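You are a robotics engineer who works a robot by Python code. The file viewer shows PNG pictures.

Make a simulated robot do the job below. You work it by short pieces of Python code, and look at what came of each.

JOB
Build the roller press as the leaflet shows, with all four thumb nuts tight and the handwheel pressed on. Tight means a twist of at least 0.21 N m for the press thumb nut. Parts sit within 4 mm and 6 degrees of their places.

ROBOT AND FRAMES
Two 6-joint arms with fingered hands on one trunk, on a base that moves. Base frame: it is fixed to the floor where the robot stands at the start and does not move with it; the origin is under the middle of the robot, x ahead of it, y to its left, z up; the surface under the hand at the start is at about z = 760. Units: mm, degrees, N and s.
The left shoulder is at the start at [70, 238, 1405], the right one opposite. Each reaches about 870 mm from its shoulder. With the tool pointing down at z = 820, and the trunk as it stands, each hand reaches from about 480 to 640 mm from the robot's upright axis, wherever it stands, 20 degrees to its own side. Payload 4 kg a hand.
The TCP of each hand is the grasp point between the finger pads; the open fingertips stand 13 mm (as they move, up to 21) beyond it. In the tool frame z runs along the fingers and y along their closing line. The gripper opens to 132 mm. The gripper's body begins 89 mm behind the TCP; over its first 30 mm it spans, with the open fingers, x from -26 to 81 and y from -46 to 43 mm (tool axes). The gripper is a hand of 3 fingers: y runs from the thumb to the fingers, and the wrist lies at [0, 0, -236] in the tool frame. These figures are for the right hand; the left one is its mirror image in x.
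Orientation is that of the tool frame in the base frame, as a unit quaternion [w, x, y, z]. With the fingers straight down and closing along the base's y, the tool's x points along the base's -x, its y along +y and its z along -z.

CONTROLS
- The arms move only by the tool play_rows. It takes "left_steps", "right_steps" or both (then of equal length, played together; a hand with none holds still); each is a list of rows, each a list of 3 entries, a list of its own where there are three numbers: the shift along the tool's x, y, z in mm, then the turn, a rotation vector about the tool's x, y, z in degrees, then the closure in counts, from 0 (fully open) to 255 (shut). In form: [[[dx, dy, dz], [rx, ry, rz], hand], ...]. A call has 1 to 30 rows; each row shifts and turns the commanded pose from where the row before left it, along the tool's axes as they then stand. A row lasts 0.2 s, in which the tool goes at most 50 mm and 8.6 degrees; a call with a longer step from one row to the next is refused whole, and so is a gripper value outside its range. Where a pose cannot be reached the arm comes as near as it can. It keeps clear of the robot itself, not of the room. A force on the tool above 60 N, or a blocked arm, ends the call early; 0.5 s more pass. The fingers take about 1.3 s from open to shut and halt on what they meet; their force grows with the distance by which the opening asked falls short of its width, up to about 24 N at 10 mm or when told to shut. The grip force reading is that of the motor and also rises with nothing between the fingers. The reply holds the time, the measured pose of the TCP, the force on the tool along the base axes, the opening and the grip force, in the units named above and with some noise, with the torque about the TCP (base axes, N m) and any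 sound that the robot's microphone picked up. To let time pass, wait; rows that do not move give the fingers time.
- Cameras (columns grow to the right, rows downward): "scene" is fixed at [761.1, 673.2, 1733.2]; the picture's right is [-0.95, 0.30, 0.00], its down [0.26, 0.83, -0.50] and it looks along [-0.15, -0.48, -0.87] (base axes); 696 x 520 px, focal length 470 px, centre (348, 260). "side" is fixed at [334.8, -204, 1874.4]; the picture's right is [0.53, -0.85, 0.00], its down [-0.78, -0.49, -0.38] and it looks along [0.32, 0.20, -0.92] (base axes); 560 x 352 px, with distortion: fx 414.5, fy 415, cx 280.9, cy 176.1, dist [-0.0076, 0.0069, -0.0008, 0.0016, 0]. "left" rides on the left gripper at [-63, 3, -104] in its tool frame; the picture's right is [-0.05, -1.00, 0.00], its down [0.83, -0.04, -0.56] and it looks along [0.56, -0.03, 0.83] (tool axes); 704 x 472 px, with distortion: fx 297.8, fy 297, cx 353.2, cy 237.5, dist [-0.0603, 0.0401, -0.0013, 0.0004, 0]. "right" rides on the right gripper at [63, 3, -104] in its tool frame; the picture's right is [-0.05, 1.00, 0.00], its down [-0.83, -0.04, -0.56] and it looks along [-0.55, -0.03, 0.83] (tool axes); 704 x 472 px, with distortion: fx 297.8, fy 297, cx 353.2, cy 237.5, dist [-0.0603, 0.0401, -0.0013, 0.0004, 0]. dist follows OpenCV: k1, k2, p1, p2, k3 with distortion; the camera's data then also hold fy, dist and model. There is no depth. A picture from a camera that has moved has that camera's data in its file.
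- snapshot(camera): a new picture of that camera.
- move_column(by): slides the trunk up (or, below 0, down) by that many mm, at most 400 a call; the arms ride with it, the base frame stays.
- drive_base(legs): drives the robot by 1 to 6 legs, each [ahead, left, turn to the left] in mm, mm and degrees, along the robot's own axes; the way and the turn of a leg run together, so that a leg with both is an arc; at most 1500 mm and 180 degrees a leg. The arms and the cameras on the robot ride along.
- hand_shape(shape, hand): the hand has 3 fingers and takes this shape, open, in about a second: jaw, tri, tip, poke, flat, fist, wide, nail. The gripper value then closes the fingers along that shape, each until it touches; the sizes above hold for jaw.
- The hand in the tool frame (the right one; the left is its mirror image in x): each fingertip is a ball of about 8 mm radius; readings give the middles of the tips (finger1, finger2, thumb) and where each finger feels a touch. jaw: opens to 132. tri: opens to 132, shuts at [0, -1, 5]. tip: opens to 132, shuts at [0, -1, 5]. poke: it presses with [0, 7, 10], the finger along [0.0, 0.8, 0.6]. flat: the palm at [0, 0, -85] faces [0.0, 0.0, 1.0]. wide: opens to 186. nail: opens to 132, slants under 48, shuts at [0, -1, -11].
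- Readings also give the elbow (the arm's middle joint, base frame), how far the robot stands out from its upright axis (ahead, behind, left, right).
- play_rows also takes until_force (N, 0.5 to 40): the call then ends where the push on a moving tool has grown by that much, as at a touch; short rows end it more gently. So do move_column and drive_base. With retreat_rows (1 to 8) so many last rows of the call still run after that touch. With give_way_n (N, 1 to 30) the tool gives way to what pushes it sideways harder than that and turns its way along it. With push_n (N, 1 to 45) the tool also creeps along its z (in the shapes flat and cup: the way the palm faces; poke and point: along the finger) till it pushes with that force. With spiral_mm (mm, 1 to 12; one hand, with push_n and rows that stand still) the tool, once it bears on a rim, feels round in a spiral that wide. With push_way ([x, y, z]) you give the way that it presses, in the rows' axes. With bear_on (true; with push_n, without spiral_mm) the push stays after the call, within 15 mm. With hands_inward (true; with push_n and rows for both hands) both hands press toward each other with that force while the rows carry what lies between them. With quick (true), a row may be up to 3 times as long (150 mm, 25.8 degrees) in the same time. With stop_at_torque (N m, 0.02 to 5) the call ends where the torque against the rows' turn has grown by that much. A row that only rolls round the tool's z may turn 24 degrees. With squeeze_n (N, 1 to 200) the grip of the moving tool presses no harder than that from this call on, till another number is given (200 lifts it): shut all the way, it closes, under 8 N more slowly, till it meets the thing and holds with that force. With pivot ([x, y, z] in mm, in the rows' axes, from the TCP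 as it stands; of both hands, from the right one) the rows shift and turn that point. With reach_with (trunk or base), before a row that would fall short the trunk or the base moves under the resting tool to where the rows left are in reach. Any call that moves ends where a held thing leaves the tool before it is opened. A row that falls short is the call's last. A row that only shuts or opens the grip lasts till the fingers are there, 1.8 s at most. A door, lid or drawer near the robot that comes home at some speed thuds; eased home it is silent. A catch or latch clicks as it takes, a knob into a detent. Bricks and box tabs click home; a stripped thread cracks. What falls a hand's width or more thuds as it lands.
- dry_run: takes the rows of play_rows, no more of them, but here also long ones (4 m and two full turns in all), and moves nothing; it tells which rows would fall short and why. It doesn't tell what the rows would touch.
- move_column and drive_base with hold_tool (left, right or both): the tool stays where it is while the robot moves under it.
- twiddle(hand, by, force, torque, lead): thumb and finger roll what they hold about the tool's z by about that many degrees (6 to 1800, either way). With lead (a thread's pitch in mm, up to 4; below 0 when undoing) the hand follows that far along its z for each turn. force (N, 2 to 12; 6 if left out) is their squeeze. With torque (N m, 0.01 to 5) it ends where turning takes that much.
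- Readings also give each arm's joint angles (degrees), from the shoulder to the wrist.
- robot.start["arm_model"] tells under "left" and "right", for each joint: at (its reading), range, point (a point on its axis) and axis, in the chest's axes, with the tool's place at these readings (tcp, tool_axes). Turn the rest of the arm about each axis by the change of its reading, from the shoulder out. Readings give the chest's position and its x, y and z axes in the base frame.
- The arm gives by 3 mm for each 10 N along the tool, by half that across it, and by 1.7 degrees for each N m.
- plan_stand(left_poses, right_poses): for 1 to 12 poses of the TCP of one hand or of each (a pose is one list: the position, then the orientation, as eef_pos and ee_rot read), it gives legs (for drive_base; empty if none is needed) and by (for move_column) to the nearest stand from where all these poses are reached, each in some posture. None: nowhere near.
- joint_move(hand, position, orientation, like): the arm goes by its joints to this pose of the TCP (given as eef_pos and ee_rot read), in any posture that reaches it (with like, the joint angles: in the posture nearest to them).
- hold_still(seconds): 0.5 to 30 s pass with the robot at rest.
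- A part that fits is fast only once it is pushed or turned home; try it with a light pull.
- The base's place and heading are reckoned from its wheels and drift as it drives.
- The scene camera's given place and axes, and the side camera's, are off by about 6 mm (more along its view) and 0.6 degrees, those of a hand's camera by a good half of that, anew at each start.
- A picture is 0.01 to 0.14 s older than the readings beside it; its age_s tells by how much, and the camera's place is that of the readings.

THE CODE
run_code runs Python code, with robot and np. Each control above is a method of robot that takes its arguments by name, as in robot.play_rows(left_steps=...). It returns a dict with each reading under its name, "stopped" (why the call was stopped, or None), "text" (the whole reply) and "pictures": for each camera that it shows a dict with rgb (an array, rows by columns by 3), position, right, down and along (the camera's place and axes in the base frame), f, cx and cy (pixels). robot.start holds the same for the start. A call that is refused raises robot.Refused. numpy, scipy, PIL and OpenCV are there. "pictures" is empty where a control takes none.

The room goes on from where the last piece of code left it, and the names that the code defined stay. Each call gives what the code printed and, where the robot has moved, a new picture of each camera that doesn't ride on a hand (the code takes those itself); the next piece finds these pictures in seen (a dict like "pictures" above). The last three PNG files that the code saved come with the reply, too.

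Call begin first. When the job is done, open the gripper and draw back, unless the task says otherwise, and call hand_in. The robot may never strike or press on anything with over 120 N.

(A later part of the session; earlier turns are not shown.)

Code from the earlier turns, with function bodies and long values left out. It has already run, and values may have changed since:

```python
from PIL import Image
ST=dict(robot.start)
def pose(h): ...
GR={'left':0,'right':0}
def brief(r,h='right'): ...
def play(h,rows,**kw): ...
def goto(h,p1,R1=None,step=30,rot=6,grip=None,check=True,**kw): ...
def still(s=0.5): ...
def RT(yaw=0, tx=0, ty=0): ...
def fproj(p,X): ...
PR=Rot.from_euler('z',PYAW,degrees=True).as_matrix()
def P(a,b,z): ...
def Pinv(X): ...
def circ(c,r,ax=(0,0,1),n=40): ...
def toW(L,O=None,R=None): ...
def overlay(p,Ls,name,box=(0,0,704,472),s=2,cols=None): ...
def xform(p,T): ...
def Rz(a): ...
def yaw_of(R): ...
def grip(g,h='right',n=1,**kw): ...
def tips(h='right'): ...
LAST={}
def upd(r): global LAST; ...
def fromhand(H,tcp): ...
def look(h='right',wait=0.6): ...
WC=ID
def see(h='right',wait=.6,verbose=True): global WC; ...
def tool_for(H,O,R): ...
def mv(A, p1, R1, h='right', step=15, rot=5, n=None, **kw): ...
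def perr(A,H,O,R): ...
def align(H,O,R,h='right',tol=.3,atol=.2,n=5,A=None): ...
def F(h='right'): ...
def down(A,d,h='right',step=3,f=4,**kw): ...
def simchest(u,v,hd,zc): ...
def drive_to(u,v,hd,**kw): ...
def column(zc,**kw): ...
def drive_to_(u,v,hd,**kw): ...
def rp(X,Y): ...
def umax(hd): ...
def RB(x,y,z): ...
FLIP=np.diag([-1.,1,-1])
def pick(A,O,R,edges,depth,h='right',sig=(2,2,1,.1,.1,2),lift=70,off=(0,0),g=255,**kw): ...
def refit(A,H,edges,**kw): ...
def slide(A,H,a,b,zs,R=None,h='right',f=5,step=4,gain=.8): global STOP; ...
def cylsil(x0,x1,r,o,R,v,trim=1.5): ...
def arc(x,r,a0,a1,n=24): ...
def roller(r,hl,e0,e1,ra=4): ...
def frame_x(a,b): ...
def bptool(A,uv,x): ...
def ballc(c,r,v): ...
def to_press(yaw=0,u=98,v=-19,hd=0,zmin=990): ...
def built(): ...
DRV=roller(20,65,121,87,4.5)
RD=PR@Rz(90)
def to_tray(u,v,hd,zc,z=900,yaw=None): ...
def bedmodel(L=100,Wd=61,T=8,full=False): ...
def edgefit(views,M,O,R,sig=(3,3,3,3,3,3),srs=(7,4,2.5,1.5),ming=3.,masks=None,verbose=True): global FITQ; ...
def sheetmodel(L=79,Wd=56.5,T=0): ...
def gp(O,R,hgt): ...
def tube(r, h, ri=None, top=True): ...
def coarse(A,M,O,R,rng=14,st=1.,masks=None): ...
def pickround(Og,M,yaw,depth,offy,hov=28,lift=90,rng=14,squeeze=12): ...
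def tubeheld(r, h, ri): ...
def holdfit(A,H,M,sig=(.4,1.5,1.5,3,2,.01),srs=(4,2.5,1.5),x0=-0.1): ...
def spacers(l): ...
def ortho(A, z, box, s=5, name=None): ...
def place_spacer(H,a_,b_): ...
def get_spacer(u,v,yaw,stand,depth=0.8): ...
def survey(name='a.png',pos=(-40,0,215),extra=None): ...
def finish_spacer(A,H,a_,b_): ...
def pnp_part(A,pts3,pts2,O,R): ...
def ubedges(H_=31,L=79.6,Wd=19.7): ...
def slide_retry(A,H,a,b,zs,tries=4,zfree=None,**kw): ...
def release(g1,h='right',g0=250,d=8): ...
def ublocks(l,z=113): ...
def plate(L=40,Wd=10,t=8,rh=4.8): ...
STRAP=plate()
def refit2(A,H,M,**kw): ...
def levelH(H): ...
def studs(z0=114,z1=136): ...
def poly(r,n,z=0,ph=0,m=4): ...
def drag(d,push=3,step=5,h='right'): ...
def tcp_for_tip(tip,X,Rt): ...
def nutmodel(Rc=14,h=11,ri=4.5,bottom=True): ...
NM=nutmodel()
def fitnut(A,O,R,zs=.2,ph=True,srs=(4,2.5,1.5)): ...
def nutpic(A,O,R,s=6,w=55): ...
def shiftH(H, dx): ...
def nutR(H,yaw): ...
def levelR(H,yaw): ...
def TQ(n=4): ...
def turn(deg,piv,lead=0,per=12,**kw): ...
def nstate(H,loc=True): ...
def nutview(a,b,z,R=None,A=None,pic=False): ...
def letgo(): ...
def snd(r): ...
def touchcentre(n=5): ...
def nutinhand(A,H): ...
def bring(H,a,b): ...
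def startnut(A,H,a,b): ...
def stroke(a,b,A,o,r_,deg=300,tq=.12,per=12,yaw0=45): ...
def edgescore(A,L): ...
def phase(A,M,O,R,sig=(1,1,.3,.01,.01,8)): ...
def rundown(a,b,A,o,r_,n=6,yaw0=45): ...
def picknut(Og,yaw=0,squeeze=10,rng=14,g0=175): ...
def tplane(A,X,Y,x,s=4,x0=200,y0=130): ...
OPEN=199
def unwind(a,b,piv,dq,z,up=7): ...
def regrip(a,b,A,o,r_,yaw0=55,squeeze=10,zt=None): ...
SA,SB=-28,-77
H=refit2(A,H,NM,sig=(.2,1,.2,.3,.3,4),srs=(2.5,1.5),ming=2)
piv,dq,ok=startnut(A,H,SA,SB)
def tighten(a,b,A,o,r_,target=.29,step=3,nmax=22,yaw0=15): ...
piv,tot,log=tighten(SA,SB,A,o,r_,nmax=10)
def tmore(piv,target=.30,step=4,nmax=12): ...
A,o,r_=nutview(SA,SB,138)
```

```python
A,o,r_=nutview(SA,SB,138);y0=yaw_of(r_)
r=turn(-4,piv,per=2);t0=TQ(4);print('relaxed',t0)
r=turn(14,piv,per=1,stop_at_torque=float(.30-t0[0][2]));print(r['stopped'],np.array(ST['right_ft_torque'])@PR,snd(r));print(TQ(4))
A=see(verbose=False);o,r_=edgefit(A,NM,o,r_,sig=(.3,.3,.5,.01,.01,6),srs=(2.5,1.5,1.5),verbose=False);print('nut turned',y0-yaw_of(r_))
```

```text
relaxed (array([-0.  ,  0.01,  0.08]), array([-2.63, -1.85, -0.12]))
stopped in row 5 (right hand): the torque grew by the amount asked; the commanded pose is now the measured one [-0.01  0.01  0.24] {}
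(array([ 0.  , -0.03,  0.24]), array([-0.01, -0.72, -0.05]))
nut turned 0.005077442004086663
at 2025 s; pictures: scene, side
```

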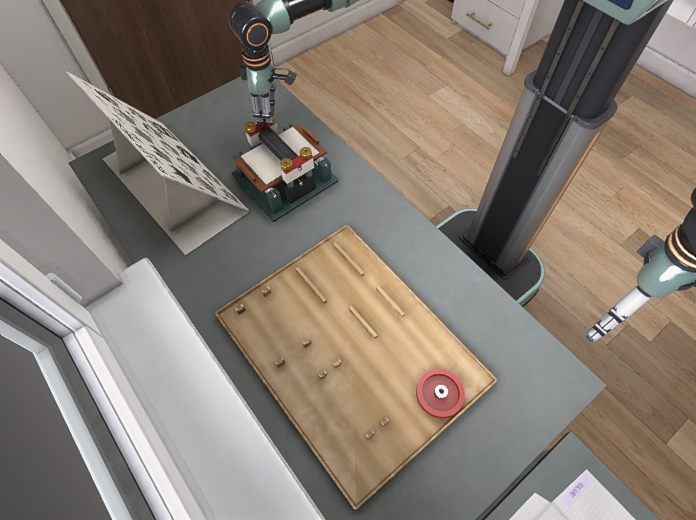

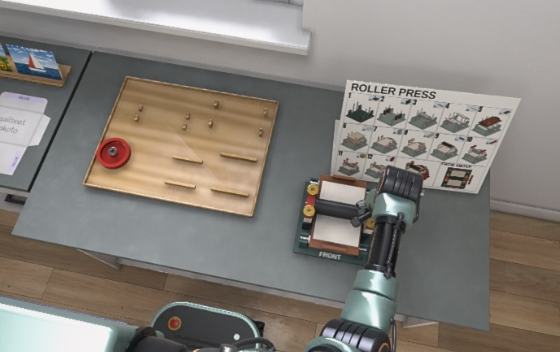

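```python
def leave(piv):
    t,f=TQ(2)
    if t[2]>.06: r=turn(-min(5,t[2]/.05),piv,per=2)
    letgo();r=play('right',[[[0,0,-6],[0,0,0],OPEN]]*4,until_force=5)
    if r['stopped']: brief(r)
def hover(a,b,yaw=15):
    A=xform(look(),WC);r=mv(A,P(a,b,166),RT(yaw),step=20,rot=8);A=see(verbose=False)
    r=mv(A,P(a,b,149),RT(yaw),step=6,until_force=4);A,o,r_=nutview(a,b,138);print(Pinv(o),yaw_of(r_),FITQ);return A,o,r_
def tighten2(a,b,A,o,r_,target=.31,yaw0=15):
    h,y=regrip(a,b,A,o,r_,yaw0=yaw0,squeeze=200,zt=1.0);piv=h+[0,0,6];r=grip(255,n=2);tips()
    A=see(verbose=False);_,o,r_=nutview(a,b,138,A=A);tot=0
    for i in range(4):
        t0,f=TQ(4);q0=ST['right_joint angles'][6];y0=yaw_of(r_)
        r=turn(30,piv,per=1.5,stop_at_torque=float(max(.03,target-t0[2])));dq=ST['right_joint angles'][6]-q0;st=r['stopped'];s=snd(r);t,f=TQ(4)
        A=see(verbose=False);o,r_=edgefit(A,NM,o,Rz(-max(0,dq-4))@r_,sig=(.3,.3,.5,.01,.01,6),srs=(2.5,1.5,1.5),verbose=False);tot+=y0-yaw_of(r_)
        print(f'T0 {t0[2]} hand {dq:.1f} nut {y0-yaw_of(r_):.1f} T {t} F {f} stop {st is not None} {s}')
        if st or s: break
        r=turn(-3.5,piv,per=2)
    print('total',tot);return piv,A,o,r_
leave(piv)
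SA,SB=28,77
A,o,r_=hover(SA,SB,15)
piv,A,o,r_=tighten2(SA,SB,A,o,r_,yaw0=10)
Image.fromarray(nutpic(A,o,r_,s=7,w=70)).save('a.png')
```

```text
[ 27.98  76.96 137.82] 3.0812614370272726 (104, 0.25873876306907323)
19.8 20.6 [[12.2, 16.1, 4.4], [-12.1, 16.0, 5.0], [-0.4, -19.3, 3.5]] {'right_touch': [[7.2, 12.2, 5.6], [-9.1, 12.5, 4.8], [0.3, -13.5, 3.1]]}
T0 0.008 hand 29.7 nut 20.9 T [0.01 0.01 0.19] F [-5.09  2.17 -0.04] stop False {}
T0 0.09 hand 29.5 nut 28.5 T [0.03 0.   0.26] F [-3.73  3.2  -0.16] stop False {}
T0 0.09 hand 27.2 nut 29.4 T [ 0.01 -0.02  0.21] F [-1.88  0.72  0.1 ] stop True {}
total 78.72940752223401
at 2071 s; pictures: scene, side, a.png
```

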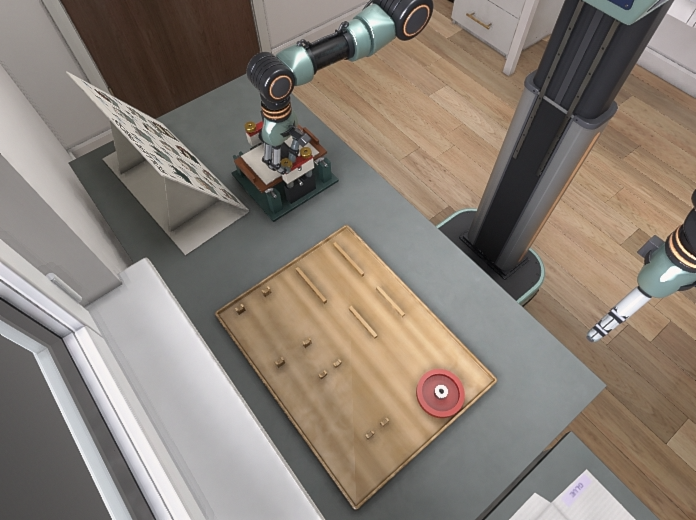

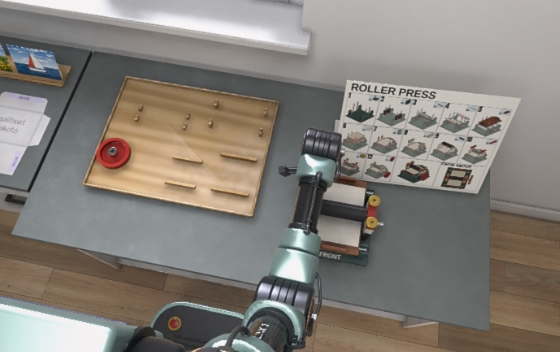

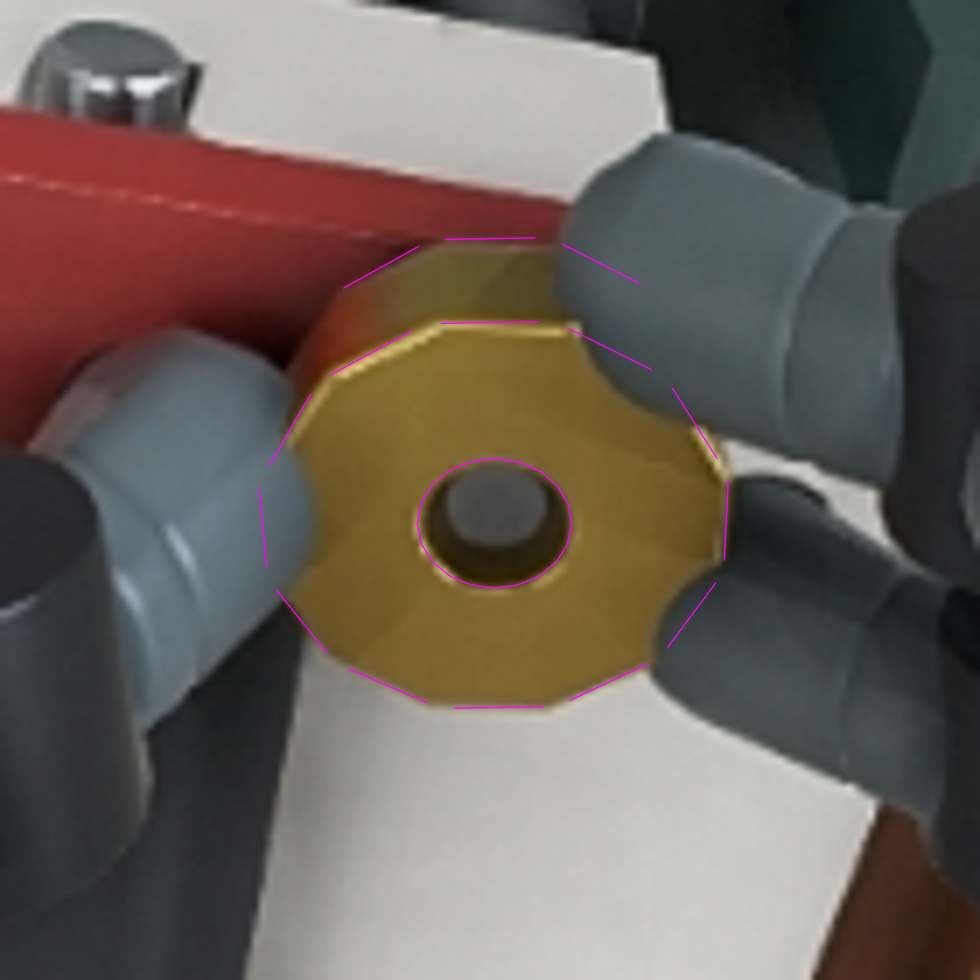

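```python
ims=[]
for SA,SB in((28,-77),(-28,77)):
    leave(piv)
    A,o,r_=hover(SA,SB,25)
    piv,A,o,r_=tighten2(SA,SB,A,o,r_,yaw0=25)
    ims.append(nutpic(A,o,r_,s=5,w=70))
Image.fromarray(np.hstack(ims)).save('a.png')
```

```text
[ 27.94 -76.92 137.81] 15.168621547344049 (102, 0.29339070755286456)
18.1 23.8 [[12.0, 16.0, 5.3], [-12.1, 14.5, 4.9], [0.7, -18.1, 4.3]] {'right_touch': [[7.7, 13.5, 4.8], [-8.3, 11.1, 4.6], [0.8, -11.8, 3.6]]}
T0 0.053 hand 29.7 nut 28.6 T [ 0.01 -0.01  0.15] F [ 1.05 -2.75 -0.02] stop False {}
T0 0.042 hand 29.4 nut 24.5 T [ 0.   -0.04  0.22] F [ 2.9  -1.17 -2.18] stop False {}
T0 0.07 hand 27.7 nut 24.2 T [ 0.01 -0.05  0.23] F [ 1.46 -0.27 -0.2 ] stop True {}
total 77.20341235069887
[-28.03  77.02 137.9 ] 12.602518497974838 (103, 0.23632105838664585)
16.8 24.1 [[11.9, 15.6, 5.0], [-12.2, 15.4, 4.4], [-0.5, -17.3, 3.7]] {'right_touch': [[8.7, 12.9, 3.8], [-7.6, 11.6, 5.4], [0.4, -11.6, 4.2]]}
T0 0.055 hand 29.6 nut 27.7 T [-0.01  0.    0.14] F [-0.25 -3.    0.15] stop False {}
T0 -0.02 hand 29.3 nut 25.8 T [-0.03  0.01  0.21] F [-0.29 -3.04 -0.06] stop False {}
T0 0.018 hand 29.4 nut 25.2 T [-0.01  0.04  0.26] F [-1.78  0.26 -0.15] stop False {}
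T0 0.085 hand 20.0 nut 17.2 T [-0.01  0.02  0.24] F [-1.52  0.29  0.13] stop True {}
total 95.98358042354153
at 2173 s; pictures: scene, side, a.png
```

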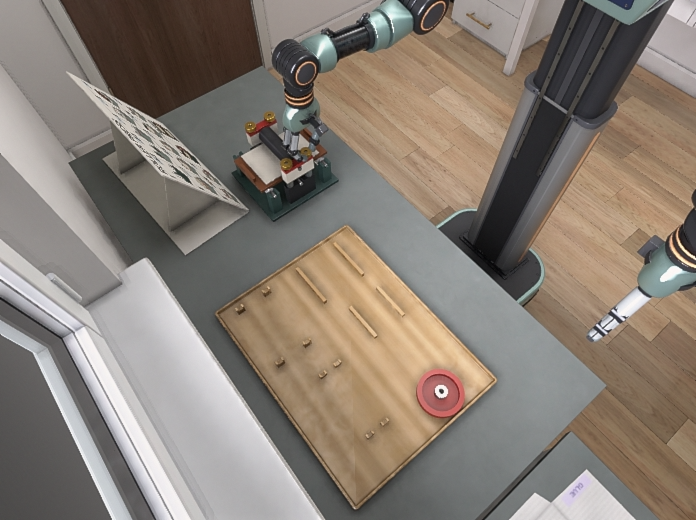

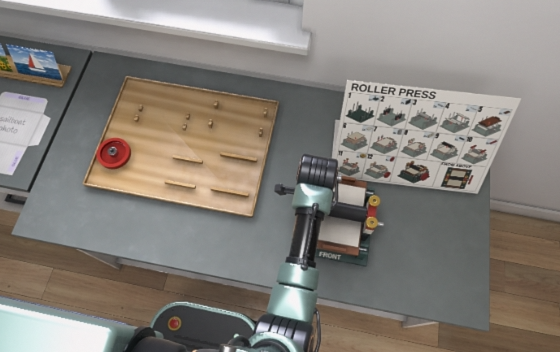

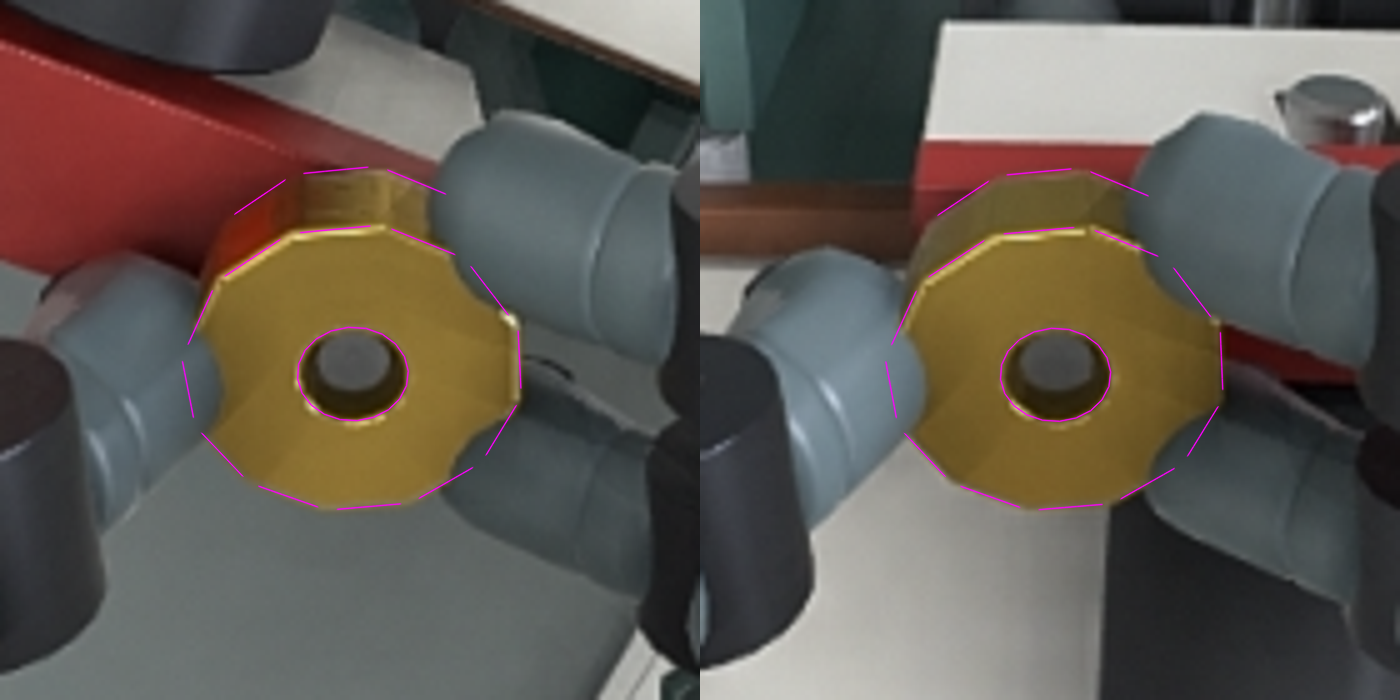

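```python
def verify(a,b,target=.28,yaw0=20,nmax=12):
    A,o,r_=hover(a,b,yaw0)
    h,y=regrip(a,b,A,o,r_,yaw0=yaw0,squeeze=200,zt=1.0);piv=h+[0,0,6];r=grip(255,n=2)
    A=see(verbose=False);_,o,r_=nutview(a,b,138,A=A);y0=yaw_of(r_);out=[]
    for i in range(nmax):
        r=turn(3,piv,per=1);s=snd(r);t,f=TQ(5)
        A=see(verbose=False,wait=.5);o,r_=edgefit(A,NM,o,r_,sig=(.3,.3,.5,.01,.01,4),srs=(2.5,1.5),verbose=False)
        out.append((round(y0-yaw_of(r_),1),round(float(t[2]),3)))
        if t[2]>=target or s: break
    print((a,b),out,'F',f,s);return piv
for SA,SB in((-28,-77),(28,77),(28,-77),(-28,77)):
    leave(piv);piv=verify(SA,SB)
leave(piv);print('free-air torque',TQ(8))
```

```text
[-28.06 -76.91 138.11] 15.880900551991257 (99, 0.25006299523135606)
(-28, -77) [(np.float64(0.5), 0.064), (np.float64(0.8), 0.148), (np.float64(1.0), 0.194), (np.float64(1.9), 0.254), (np.float64(2.9), 0.238), (np.float64(4.8), 0.258), (np.float64(6.8), 0.262), (np.float64(8.8), 0.268), (np.float64(11.3), 0.272), (np.float64(14.1), 0.3)] F [-2.97  0.37  0.06] {}
[ 27.98  77.01 137.91] 11.102718845798659 (101, 0.2713076441648676)
(28, 77) [(np.float64(1.0), 0.16), (np.float64(1.7), 0.266), (np.float64(4.1), 0.296)] F [ 2.31  3.52 -0.14] {}
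[ 27.95 -76.93 137.57] -1.2070653199842738 (108, 0.4283976030457508)
(28, -77) [(np.float64(0.9), 0.184), (np.float64(2.3), 0.292)] F [ 2.46 -1.89 -0.05] {}
[-28.01  77.07 138.35] 8.478182691525078 (103, 0.27824777216859997)
(-28, 77) [(np.float64(1.5), 0.178), (np.float64(1.7), 0.306)] F [ 0.56 -3.34 -0.03] {}
free-air torque (array([-0.  , -0.01,  0.01]), array([ 0.04,  0.02, -0.03]))
at 2319 s; pictures: scene, side
```

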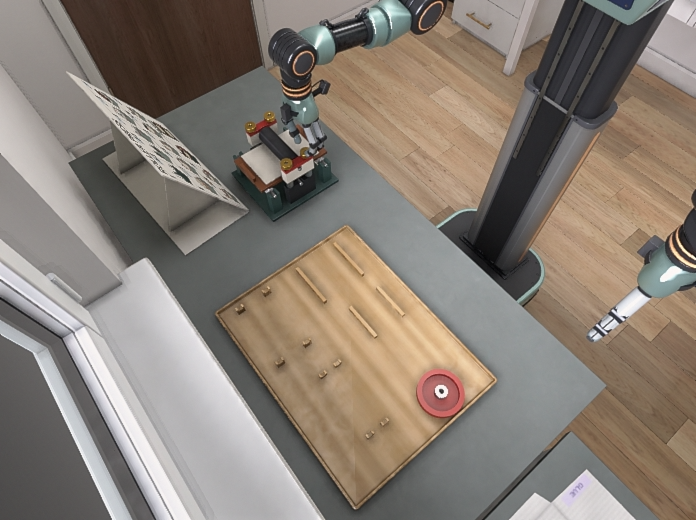

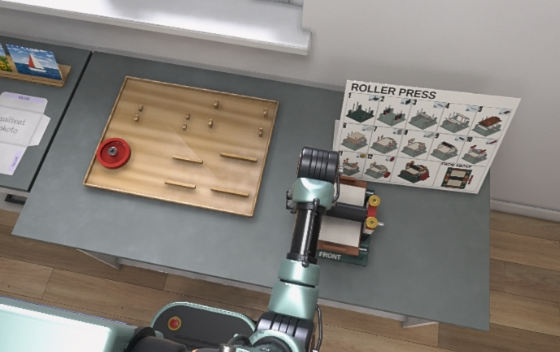

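```python
r=goto('right',P(0,0,200),RT(0));r=upd(robot.hand_shape(shape='jaw',hand='right'));GR['right']=0
A=survey('b.png')
print([c.cell_contents for c in DRV.__closure__], RD)
column(1420,hold_tool='right')
AV=[]
for pos,yaw in(((0,-175,190),0),((-10,-160,120),0),((0,-170,110),60),((0,-185,75),62)):
    r=goto('right',P(*pos),RT(yaw),rot=8,step=20);AV.append(see());print(ST['right_joint angles'])
ims=[]
def axle(b0=-87,b1=-122,z=47.5,a=0,r=4.5): return [circ(P(a,b,z),r,ax=PR[:,1],n=20) for b in(b0,b1)]
for A in AV[1:]:
    q=fproj(A,P(0,-105,47.5)[None])[0].astype(int);ims.append(overlay(A,axle(),None,(q[0]-50,q[1]-50,q[0]+50,q[1]+50),6))
Image.fromarray(np.hstack(ims)).save('a.png');Image.fromarray(AV[-1]['rgb']).resize((1408,944),Image.BICUBIC).save('c.png')
```

```text
locate n 106 med 0.05 shift at tcp [ 4.56 -1.13 -0.05] rot [0.03 0.01 0.59]
bed [ 0.83  0.07 74.83] 0.38 (160, 0.2949922374442303)
sheet [ 0.52 -2.23 78.88] -0.22 (178, 0.24446699970541858)
[121, 87, 65, 20, 4.5] [[-0.37 -0.93  0.  ]
 [ 0.93 -0.37  0.  ]
 [ 0.    0.    1.  ]]
locate n 132 med 0.05 shift at tcp [ 5.92 -1.36 -0.92] rot [0.02 0.02 0.49]
[22.3, 40.3, 0.0, 66.2, 36.9, -93.2, -105.8]
locate n 86 med 0.05 shift at tcp [ 4.96 -0.55 -0.43] rot [-0.01  0.02  0.47]
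[20.6, 36.6, 0.0, 59.0, 36.2, -84.9, -108.4]
locate n 72 med 0.04 shift at tcp [ 4.8  -0.4   0.49] rot [-0.08  0.02  0.54]
[30.3, 31.9, 0.0, 46.6, 30.3, -82.1, -151.6]
Traceback (most recent call last):
  File "code183", line 7, in <module>
    r=goto('right',P(*pos),RT(yaw),rot=8,step=20);AV.append(see());print(ST['right_joint angles'])
  File "code6", line 34, in goto
    if e>3: raise Exception(f'unreachable e={e} q={q}')
            ^^^^^^^^^^^^^^^^^^^^^^^^^^^^^^^^^^^^^^^^^^^
Exception: unreachable e=17.931555958431254 q=[  24.64   32.35    0.     46.75   28.33  -75.72 -172.  ]
at 2334 s; hardest force stop 61 N; pictures: scene, side, b.png
```

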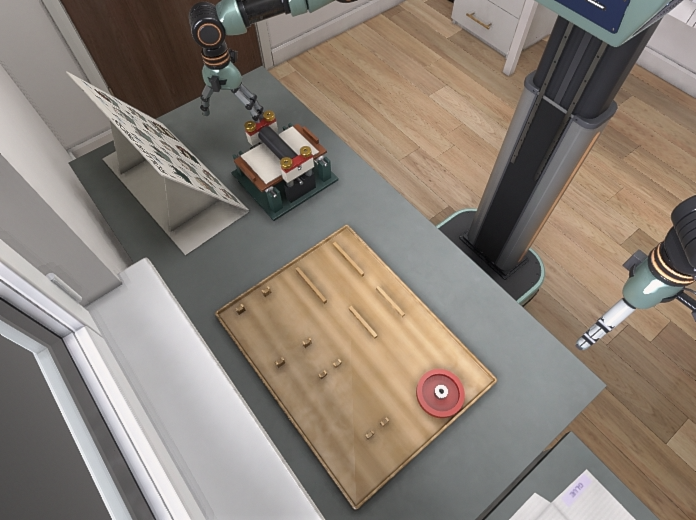

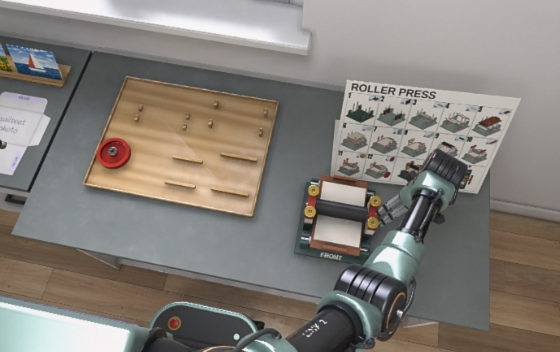

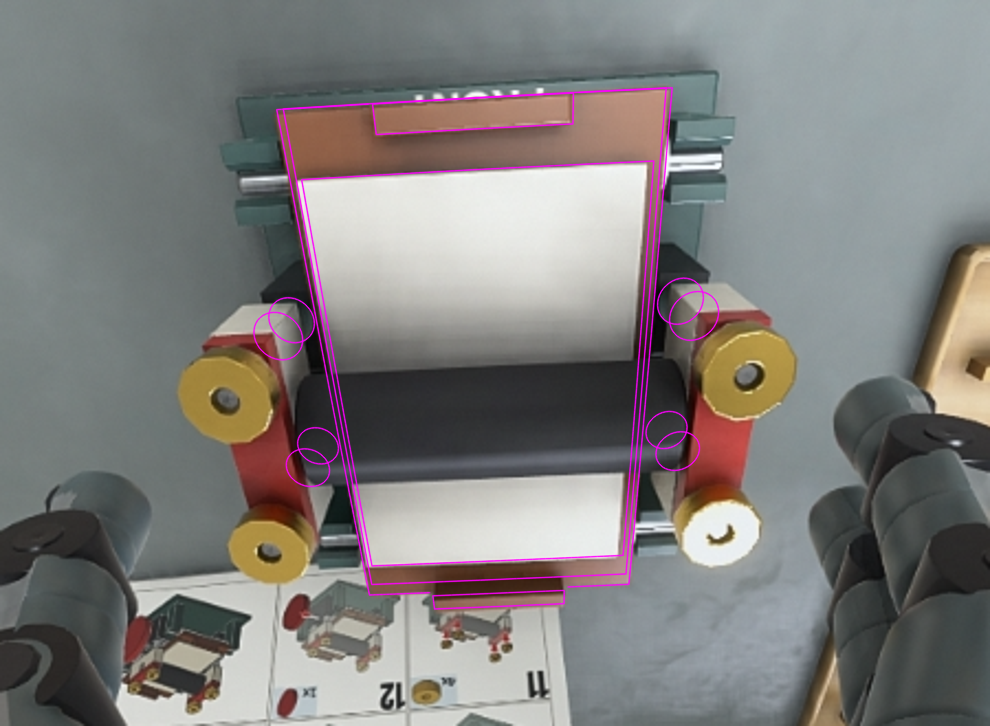

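```python
still(1);brief(LAST);tips()
for A in AV: print(Pinv(A['tcp'][0]),yaw_of(A['tcp'][1]@FLIP))
A=see();print(Pinv(A['tcp'][0]),yaw_of(A['tcp'][1]@FLIP),F())
def pressL(A):
    L=[]
    for b in(77,-77):
        L+=toW(STRAP(P(0,b,122.3),PR,A)[:4],P(0,b,122.3),PR)
        for a in(28,-28): L.append(circ(P(a,b,138),13.8))
    return L+axle()
def axle(b0=-87,b1=-122,z=47.5,a=0,r=4.5): return [circ(P(a,b,z),r,ax=PR[:,1],n=20) for b in(b0,b1)]
overlay(AV[1],pressL(AV[1]),'a.png');overlay(A,pressL(A),'b.png');
```

```text
t=2334.8 stop=None p=[ 770.6 -283.3  892.8] uvz=[ 615.05 -543.87  892.8 ] F=[0.2, -4.6, 0.0] T=[0.18, 0.09, -2.11] w=128.5 g=0.0
128.5 0.0 [[12.0, 72.2, 4.6], [-12.0, 69.7, 6.2], [0.0, -74.3, 4.4]] {}
[   5.98 -177.15  191.03] 0.7923823531530054
[  -5.08 -164.68  129.74] 0.3045804494418931
[  34.1  -152.98  120.86] 39.8705761311394
locate n 70 med 0.05 shift at tcp [ 4.05 -0.32  0.48] rot [-0.14  0.12  0.61]
[  34.48 -152.68  120.66] 40.0942724310578 [-2.31 -4.57 -0.11]
at 2335 s; pictures: scene, side, a.png, b.png
```

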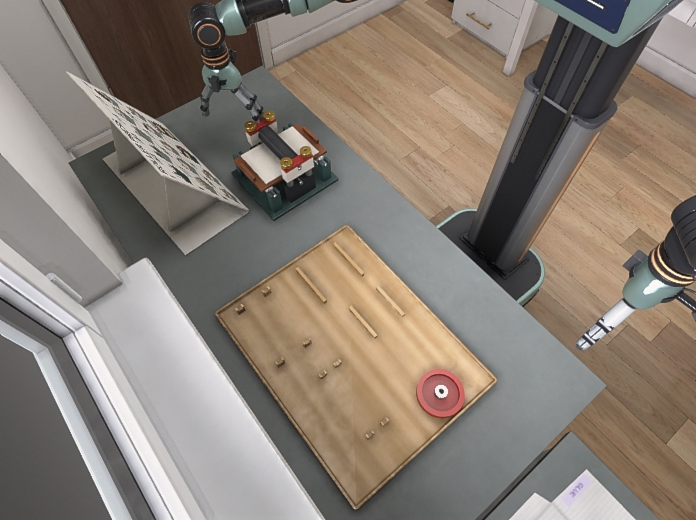

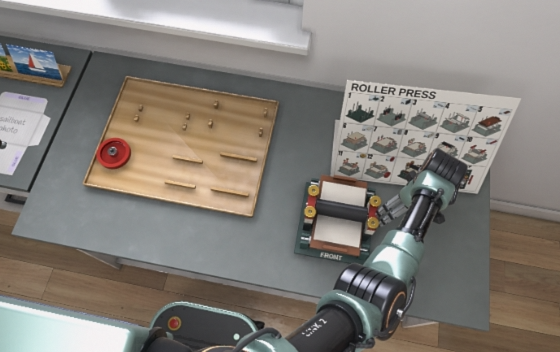

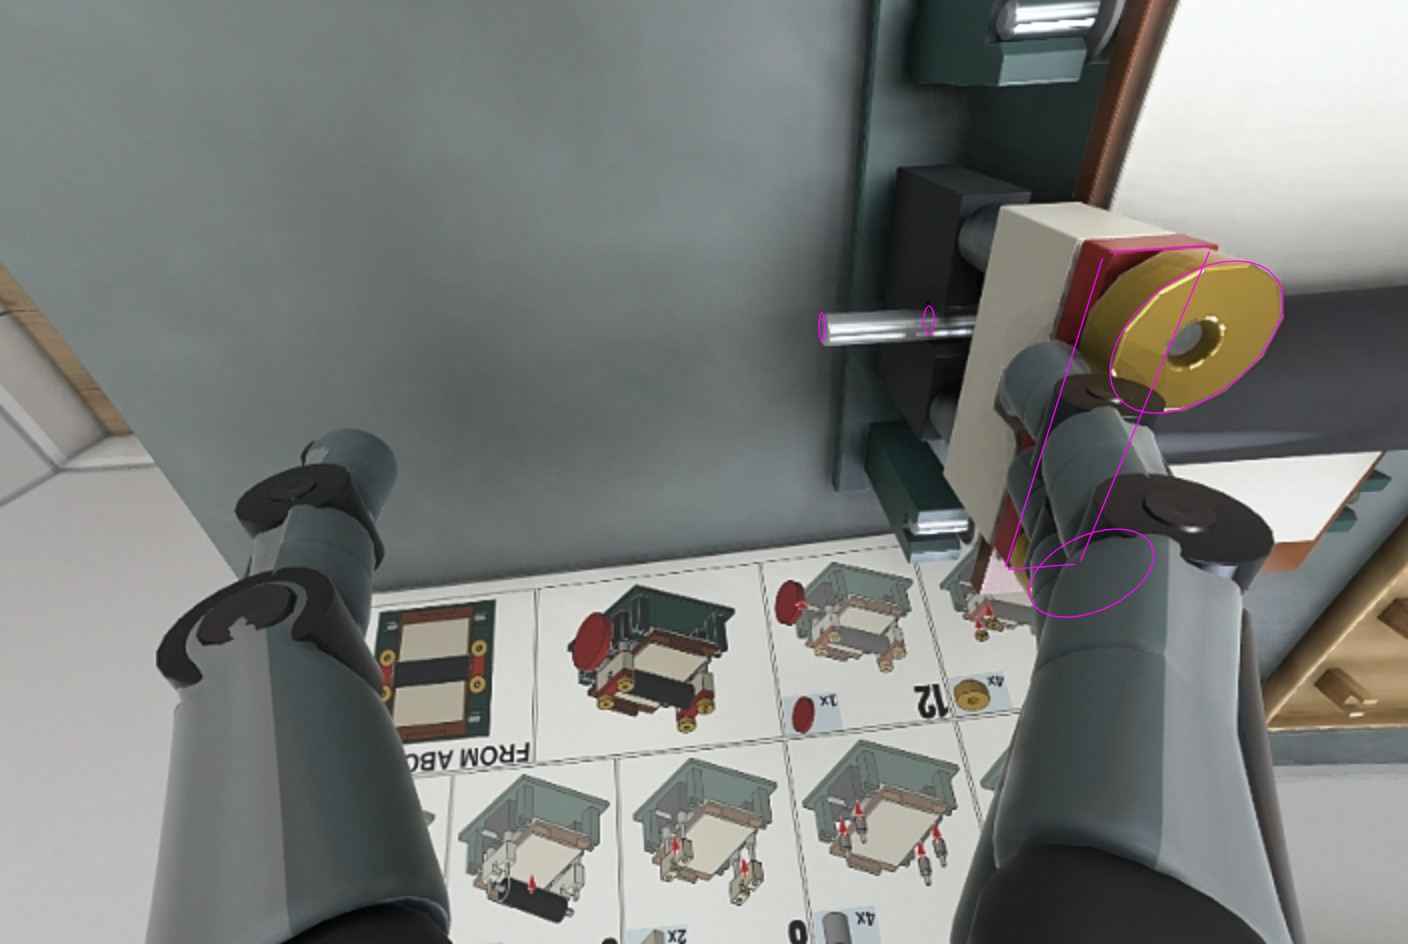

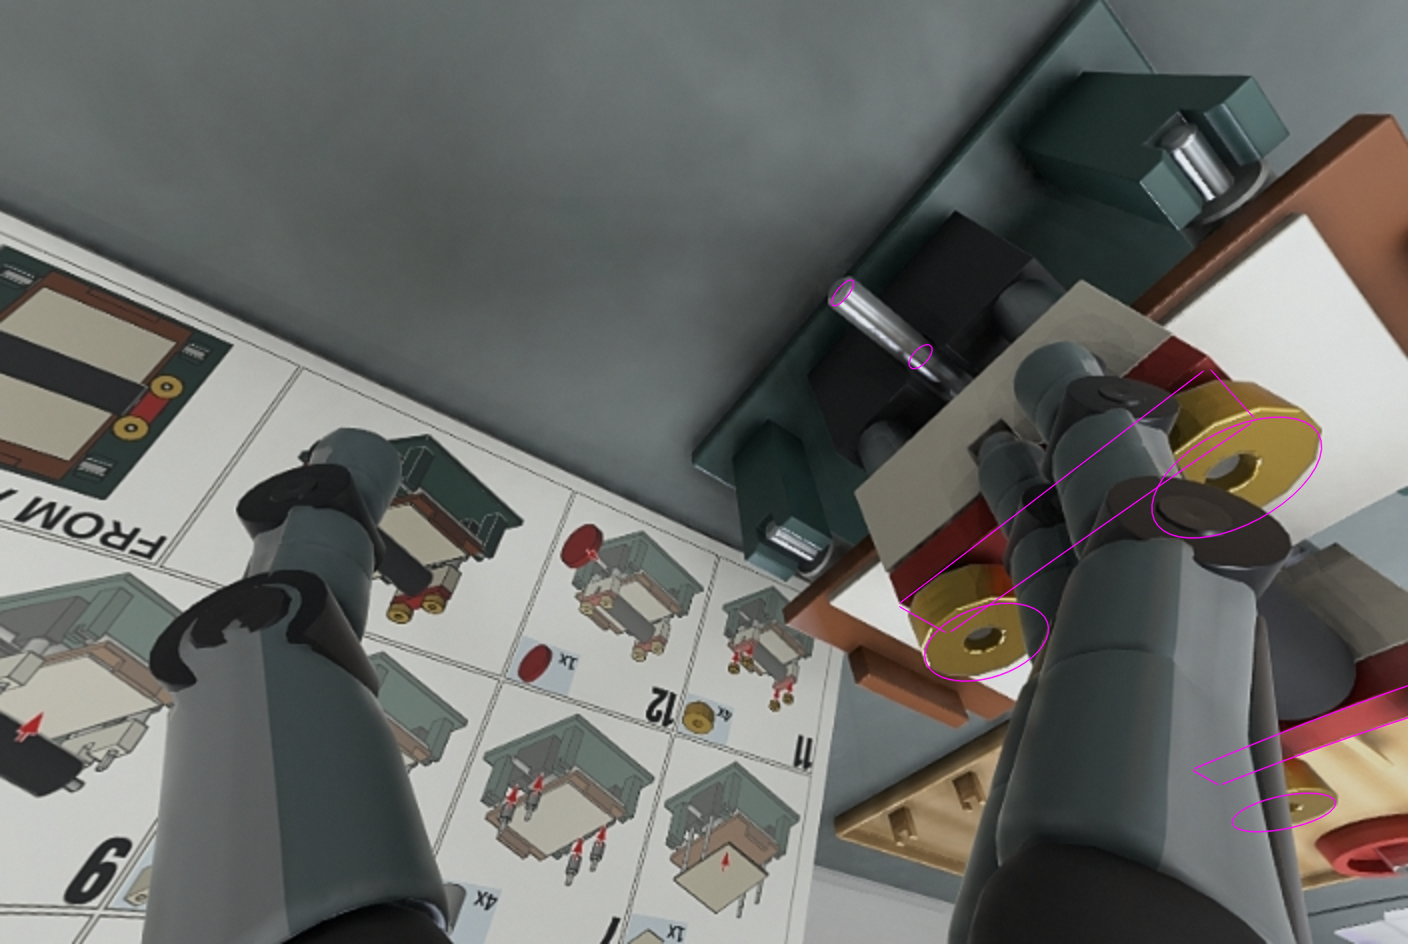

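```python
print(ST['right_joint angles'],LAST.get('right_touch'))
p,Rt=pose('right');d=PR@np.array([0.15,-1,0])
for i in range(4):
    r=play('right',[[[float(x) for x in Rt.T@d*1.5],[0,0,0],0]]*2,until_force=8);still(.5)
    print(Pinv(pose('right')[0]),round(yaw_of(pose('right')[1]@FLIP),1),F(),np.array(ST['right_ft_torque'])@PR,ST['right_fingertips'],LAST.get('right_touch'),r['stopped'],ST['right_joint angles'])
    if r['stopped']: break
A=see();overlay(A,pressL(A),'b.png');
```

```text
[30.4, 31.8, 0.0, 46.4, 30.3, -82.1, -151.9] None
[  31.12 -153.61  120.  ] 39.2 [-1.85 -2.56 -0.75] [ 0.04 -0.01 -2.32] [[11.5, 73.3, 5.9], [-12.3, 71.8, 6.2], [-0.6, -74.5, 4.5]] [None, [-7.9, 79.1, 11.2], None] None [30.8, 31.9, 0.0, 45.7, 30.2, -81.7, -152.0]
[  31.9  -155.42  119.4 ] 39.6 [-2.79  0.47 -3.85] [-0.15 -0.17 -2.21] [[11.5, 73.3, 5.9], [-12.3, 73.1, 6.8], [-0.6, -74.5, 4.5]] None None [31.0, 31.8, 0.0, 45.4, 30.0, -81.2, -152.4]
[  32.7  -156.39  118.8 ] 39.3 [-2.33  3.04 -4.49] [-0.23 -0.15 -2.39] [[11.5, 73.3, 5.9], [-11.7, 76.1, 5.2], [-0.6, -74.5, 4.5]] None None [31.7, 31.7, 0.0, 44.2, 29.7, -80.8, -152.6]
[  34.3  -157.78  118.2 ] 39.3 [-2.48  5.08 -3.88] [-0.22 -0.16 -2.45] [[11.5, 73.3, 5.9], [-11.9, 76.9, 3.9], [-0.6, -74.5, 4.5]] None None [32.3, 31.7, 0.0, 42.9, 29.6, -80.3, -153.0]
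locate n 75 med 0.04 shift at tcp [ 5.15 -0.72 -0.54] rot [0.   0.09 0.53]
at 2341 s; pictures: scene, side, b.png
```

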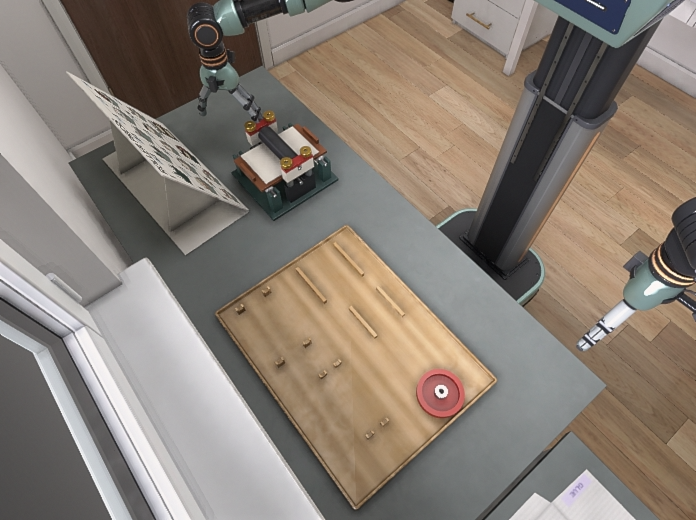

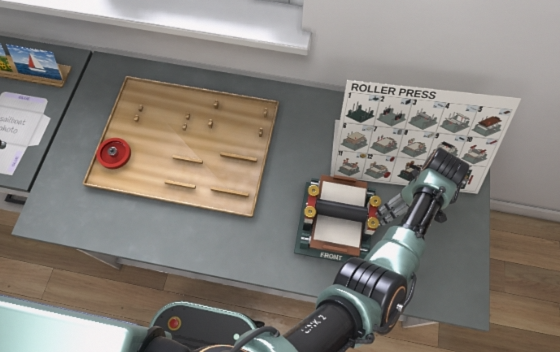

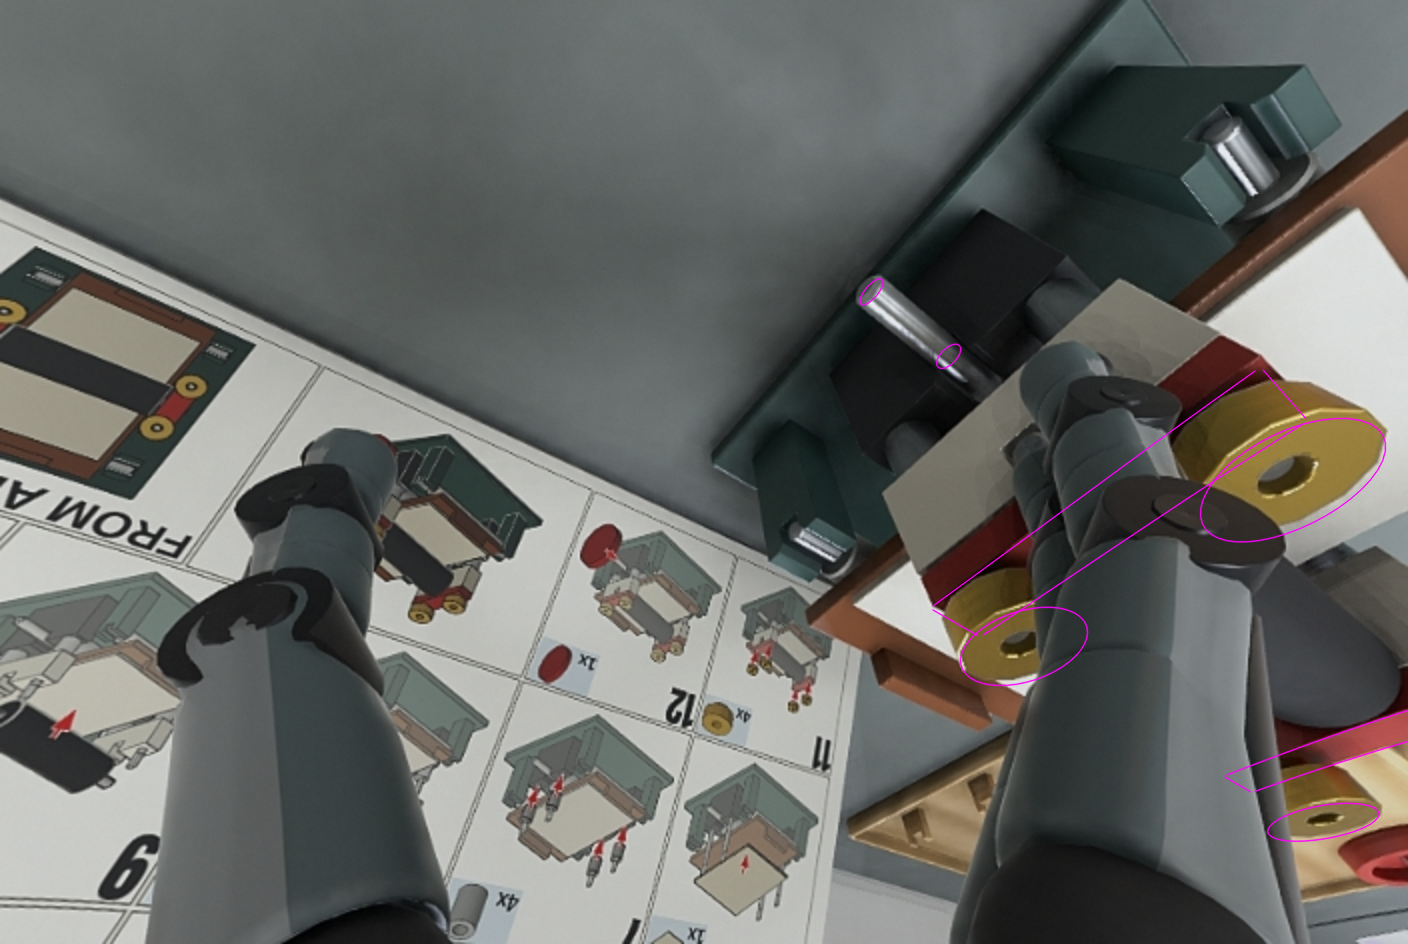

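```python
def rep():
    still(.5);print(Pinv(pose('right')[0]),round(yaw_of(pose('right')[1]@FLIP),1),'F',F(),'T',np.array(ST['right_ft_torque'])@PR,ST['right_fingertips'][1],LAST.get('right_touch'))
p,Rt=pose('right')
r=play('right',[[[float(x) for x in Rt.T@(PR@np.array([-.3,1,-.2]))],[0,0,0],0]]*2);rep()
for i in range(4):
    r=play('right',[[[0,0,0],[0,0,1.],0]]*2,pivot=[-10,78,10]);rep()
    if r['stopped'] or np.linalg.norm(F())>12 or ST['right_ft_torque'][2]>-.2: break
A=see();overlay(A,[],'b.png',(420,130,704,400),4);
```

```text
[  34.17 -157.3   118.6 ] 39.2 F [-1.58  2.71 -2.97] T [-0.14 -0.11 -2.4 ] [-11.9, 76.9, 3.9] None
[  31.85 -158.53  118.7 ] 37.7 F [-1.07  3.95 -3.33] T [-0.17 -0.14 -2.54] [-12.0, 75.9, 3.2] None
[  29.73 -158.97  118.  ] 35.5 F [-1.89  4.44 -4.22] T [-0.17 -0.17 -2.37] [-11.2, 76.6, 4.2] None
[  26.46 -161.22  118.3 ] 33.9 F [-0.53  3.77 -3.49] T [-0.2  -0.13 -2.32] [-11.8, 76.1, 3.1] None
[  23.53 -162.1   118.3 ] 32.1 F [-1.28  4.05 -3.51] T [-0.22 -0.12 -2.07] [-12.2, 76.3, 4.5] None
locate n 87 med 0.04 shift at tcp [ 6.72 -0.92  0.43] rot [-0.04  0.08  0.51]
at 2348 s; pictures: scene, side, b.png
```

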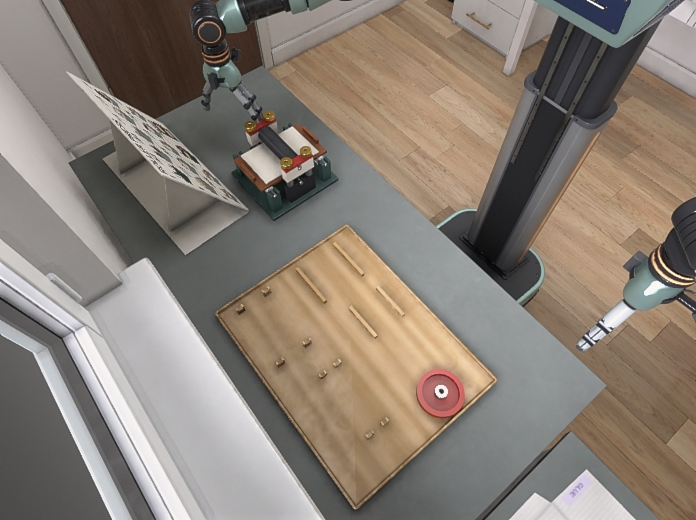

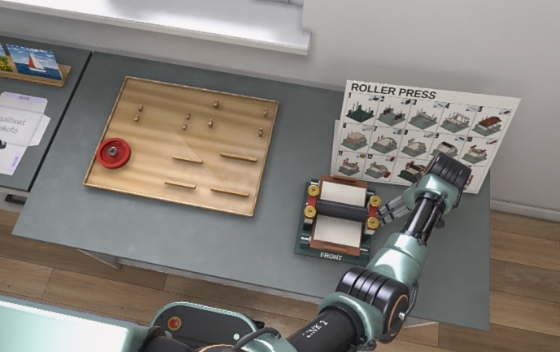

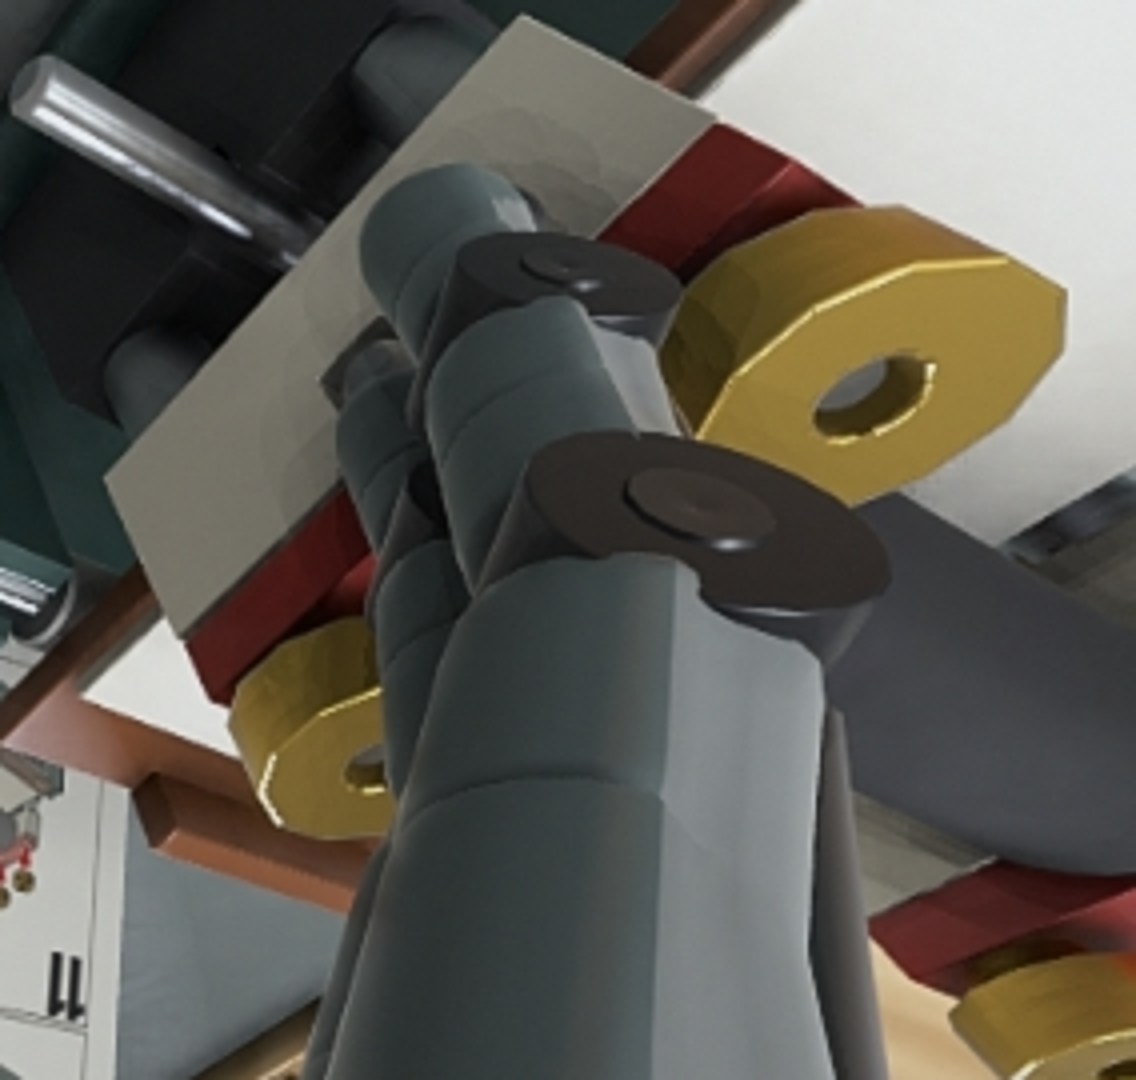

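```python
def rep():
    still(.5);print(Pinv(pose('right')[0]),round(yaw_of(pose('right')[1]@FLIP),1),'F',F(),'T',np.array(ST['right_ft_torque'])@PR,ST['right_fingertips'][:2],LAST.get('right_touch'))
r=play('right',[[[0,0,0],[0,0,0],g] for g in(6,12,18,24,30,36,36)],squeeze_n=4);print(r['stopped']);rep()
for i in range(7):
    if abs(ST['right_ft_torque'][2])<.2 or np.linalg.norm(F())>14: break
    tp=ST['right_fingertips'][1]
    r=play('right',[[[0,0,0],[0,0,1.25],36]]*2,pivot=[-10,tp[1]+3,10]);rep()
    if r['stopped']: print(r['stopped']);break
A=see();overlay(A,[],'b.png',(420,130,704,400),4);
```

```text
None
[  25.24 -161.06  118.7 ] 31.6 F [ 0.27  5.61 -5.17] T [-0.09 -0.15 -2.29] [[12.5, 64.5, 4.8], [-12.1, 75.7, 3.2]] None
[  21.15 -162.12  119.4 ] 29.2 F [-0.23  6.6  -4.18] T [-0.14 -0.1  -2.16] [[11.7, 60.0, 5.9], [-12.3, 75.3, 4.1]] None
[  18.48 -163.96  118.4 ] 26.7 F [ 1.55  6.98 -5.24] T [-0.2  -0.12 -2.16] [[11.4, 63.3, 5.3], [-12.6, 75.7, 3.4]] None
[  17.28 -164.56  117.8 ] 24.5 F [ 1.73  7.38 -4.85] T [-0.15 -0.13 -2.09] [[11.9, 61.3, 5.7], [-12.0, 75.5, 4.1]] None
[  13.4  -164.84  118.2 ] 22.3 F [ 1.9   7.52 -4.93] T [-0.22 -0.1  -1.96] [[11.9, 61.3, 5.7], [-11.2, 75.5, 3.6]] None
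[  10.09 -166.1   117.7 ] 20.1 F [ 3.17  7.78 -5.39] T [-0.22 -0.11 -1.97] [[11.9, 61.3, 5.7], [-12.5, 75.4, 3.1]] None
[   5.75 -167.28  116.8 ] 17.7 F [ 3.92  7.66 -5.6 ] T [-0.27 -0.06 -1.76] [[11.9, 61.3, 5.7], [-12.3, 74.6, 4.5]] None
[   4.61 -167.15  118.  ] 15.9 F [ 2.64  8.85 -7.32] T [-0.43 -0.08 -1.51] [[11.9, 61.3, 5.7], [-11.6, 76.6, 3.2]] None
locate n 76 med 0.05 shift at tcp [ 4.74 -0.56  0.16] rot [ 0.02 -0.    0.55]
at 2362 s; pictures: scene, side, b.png
```

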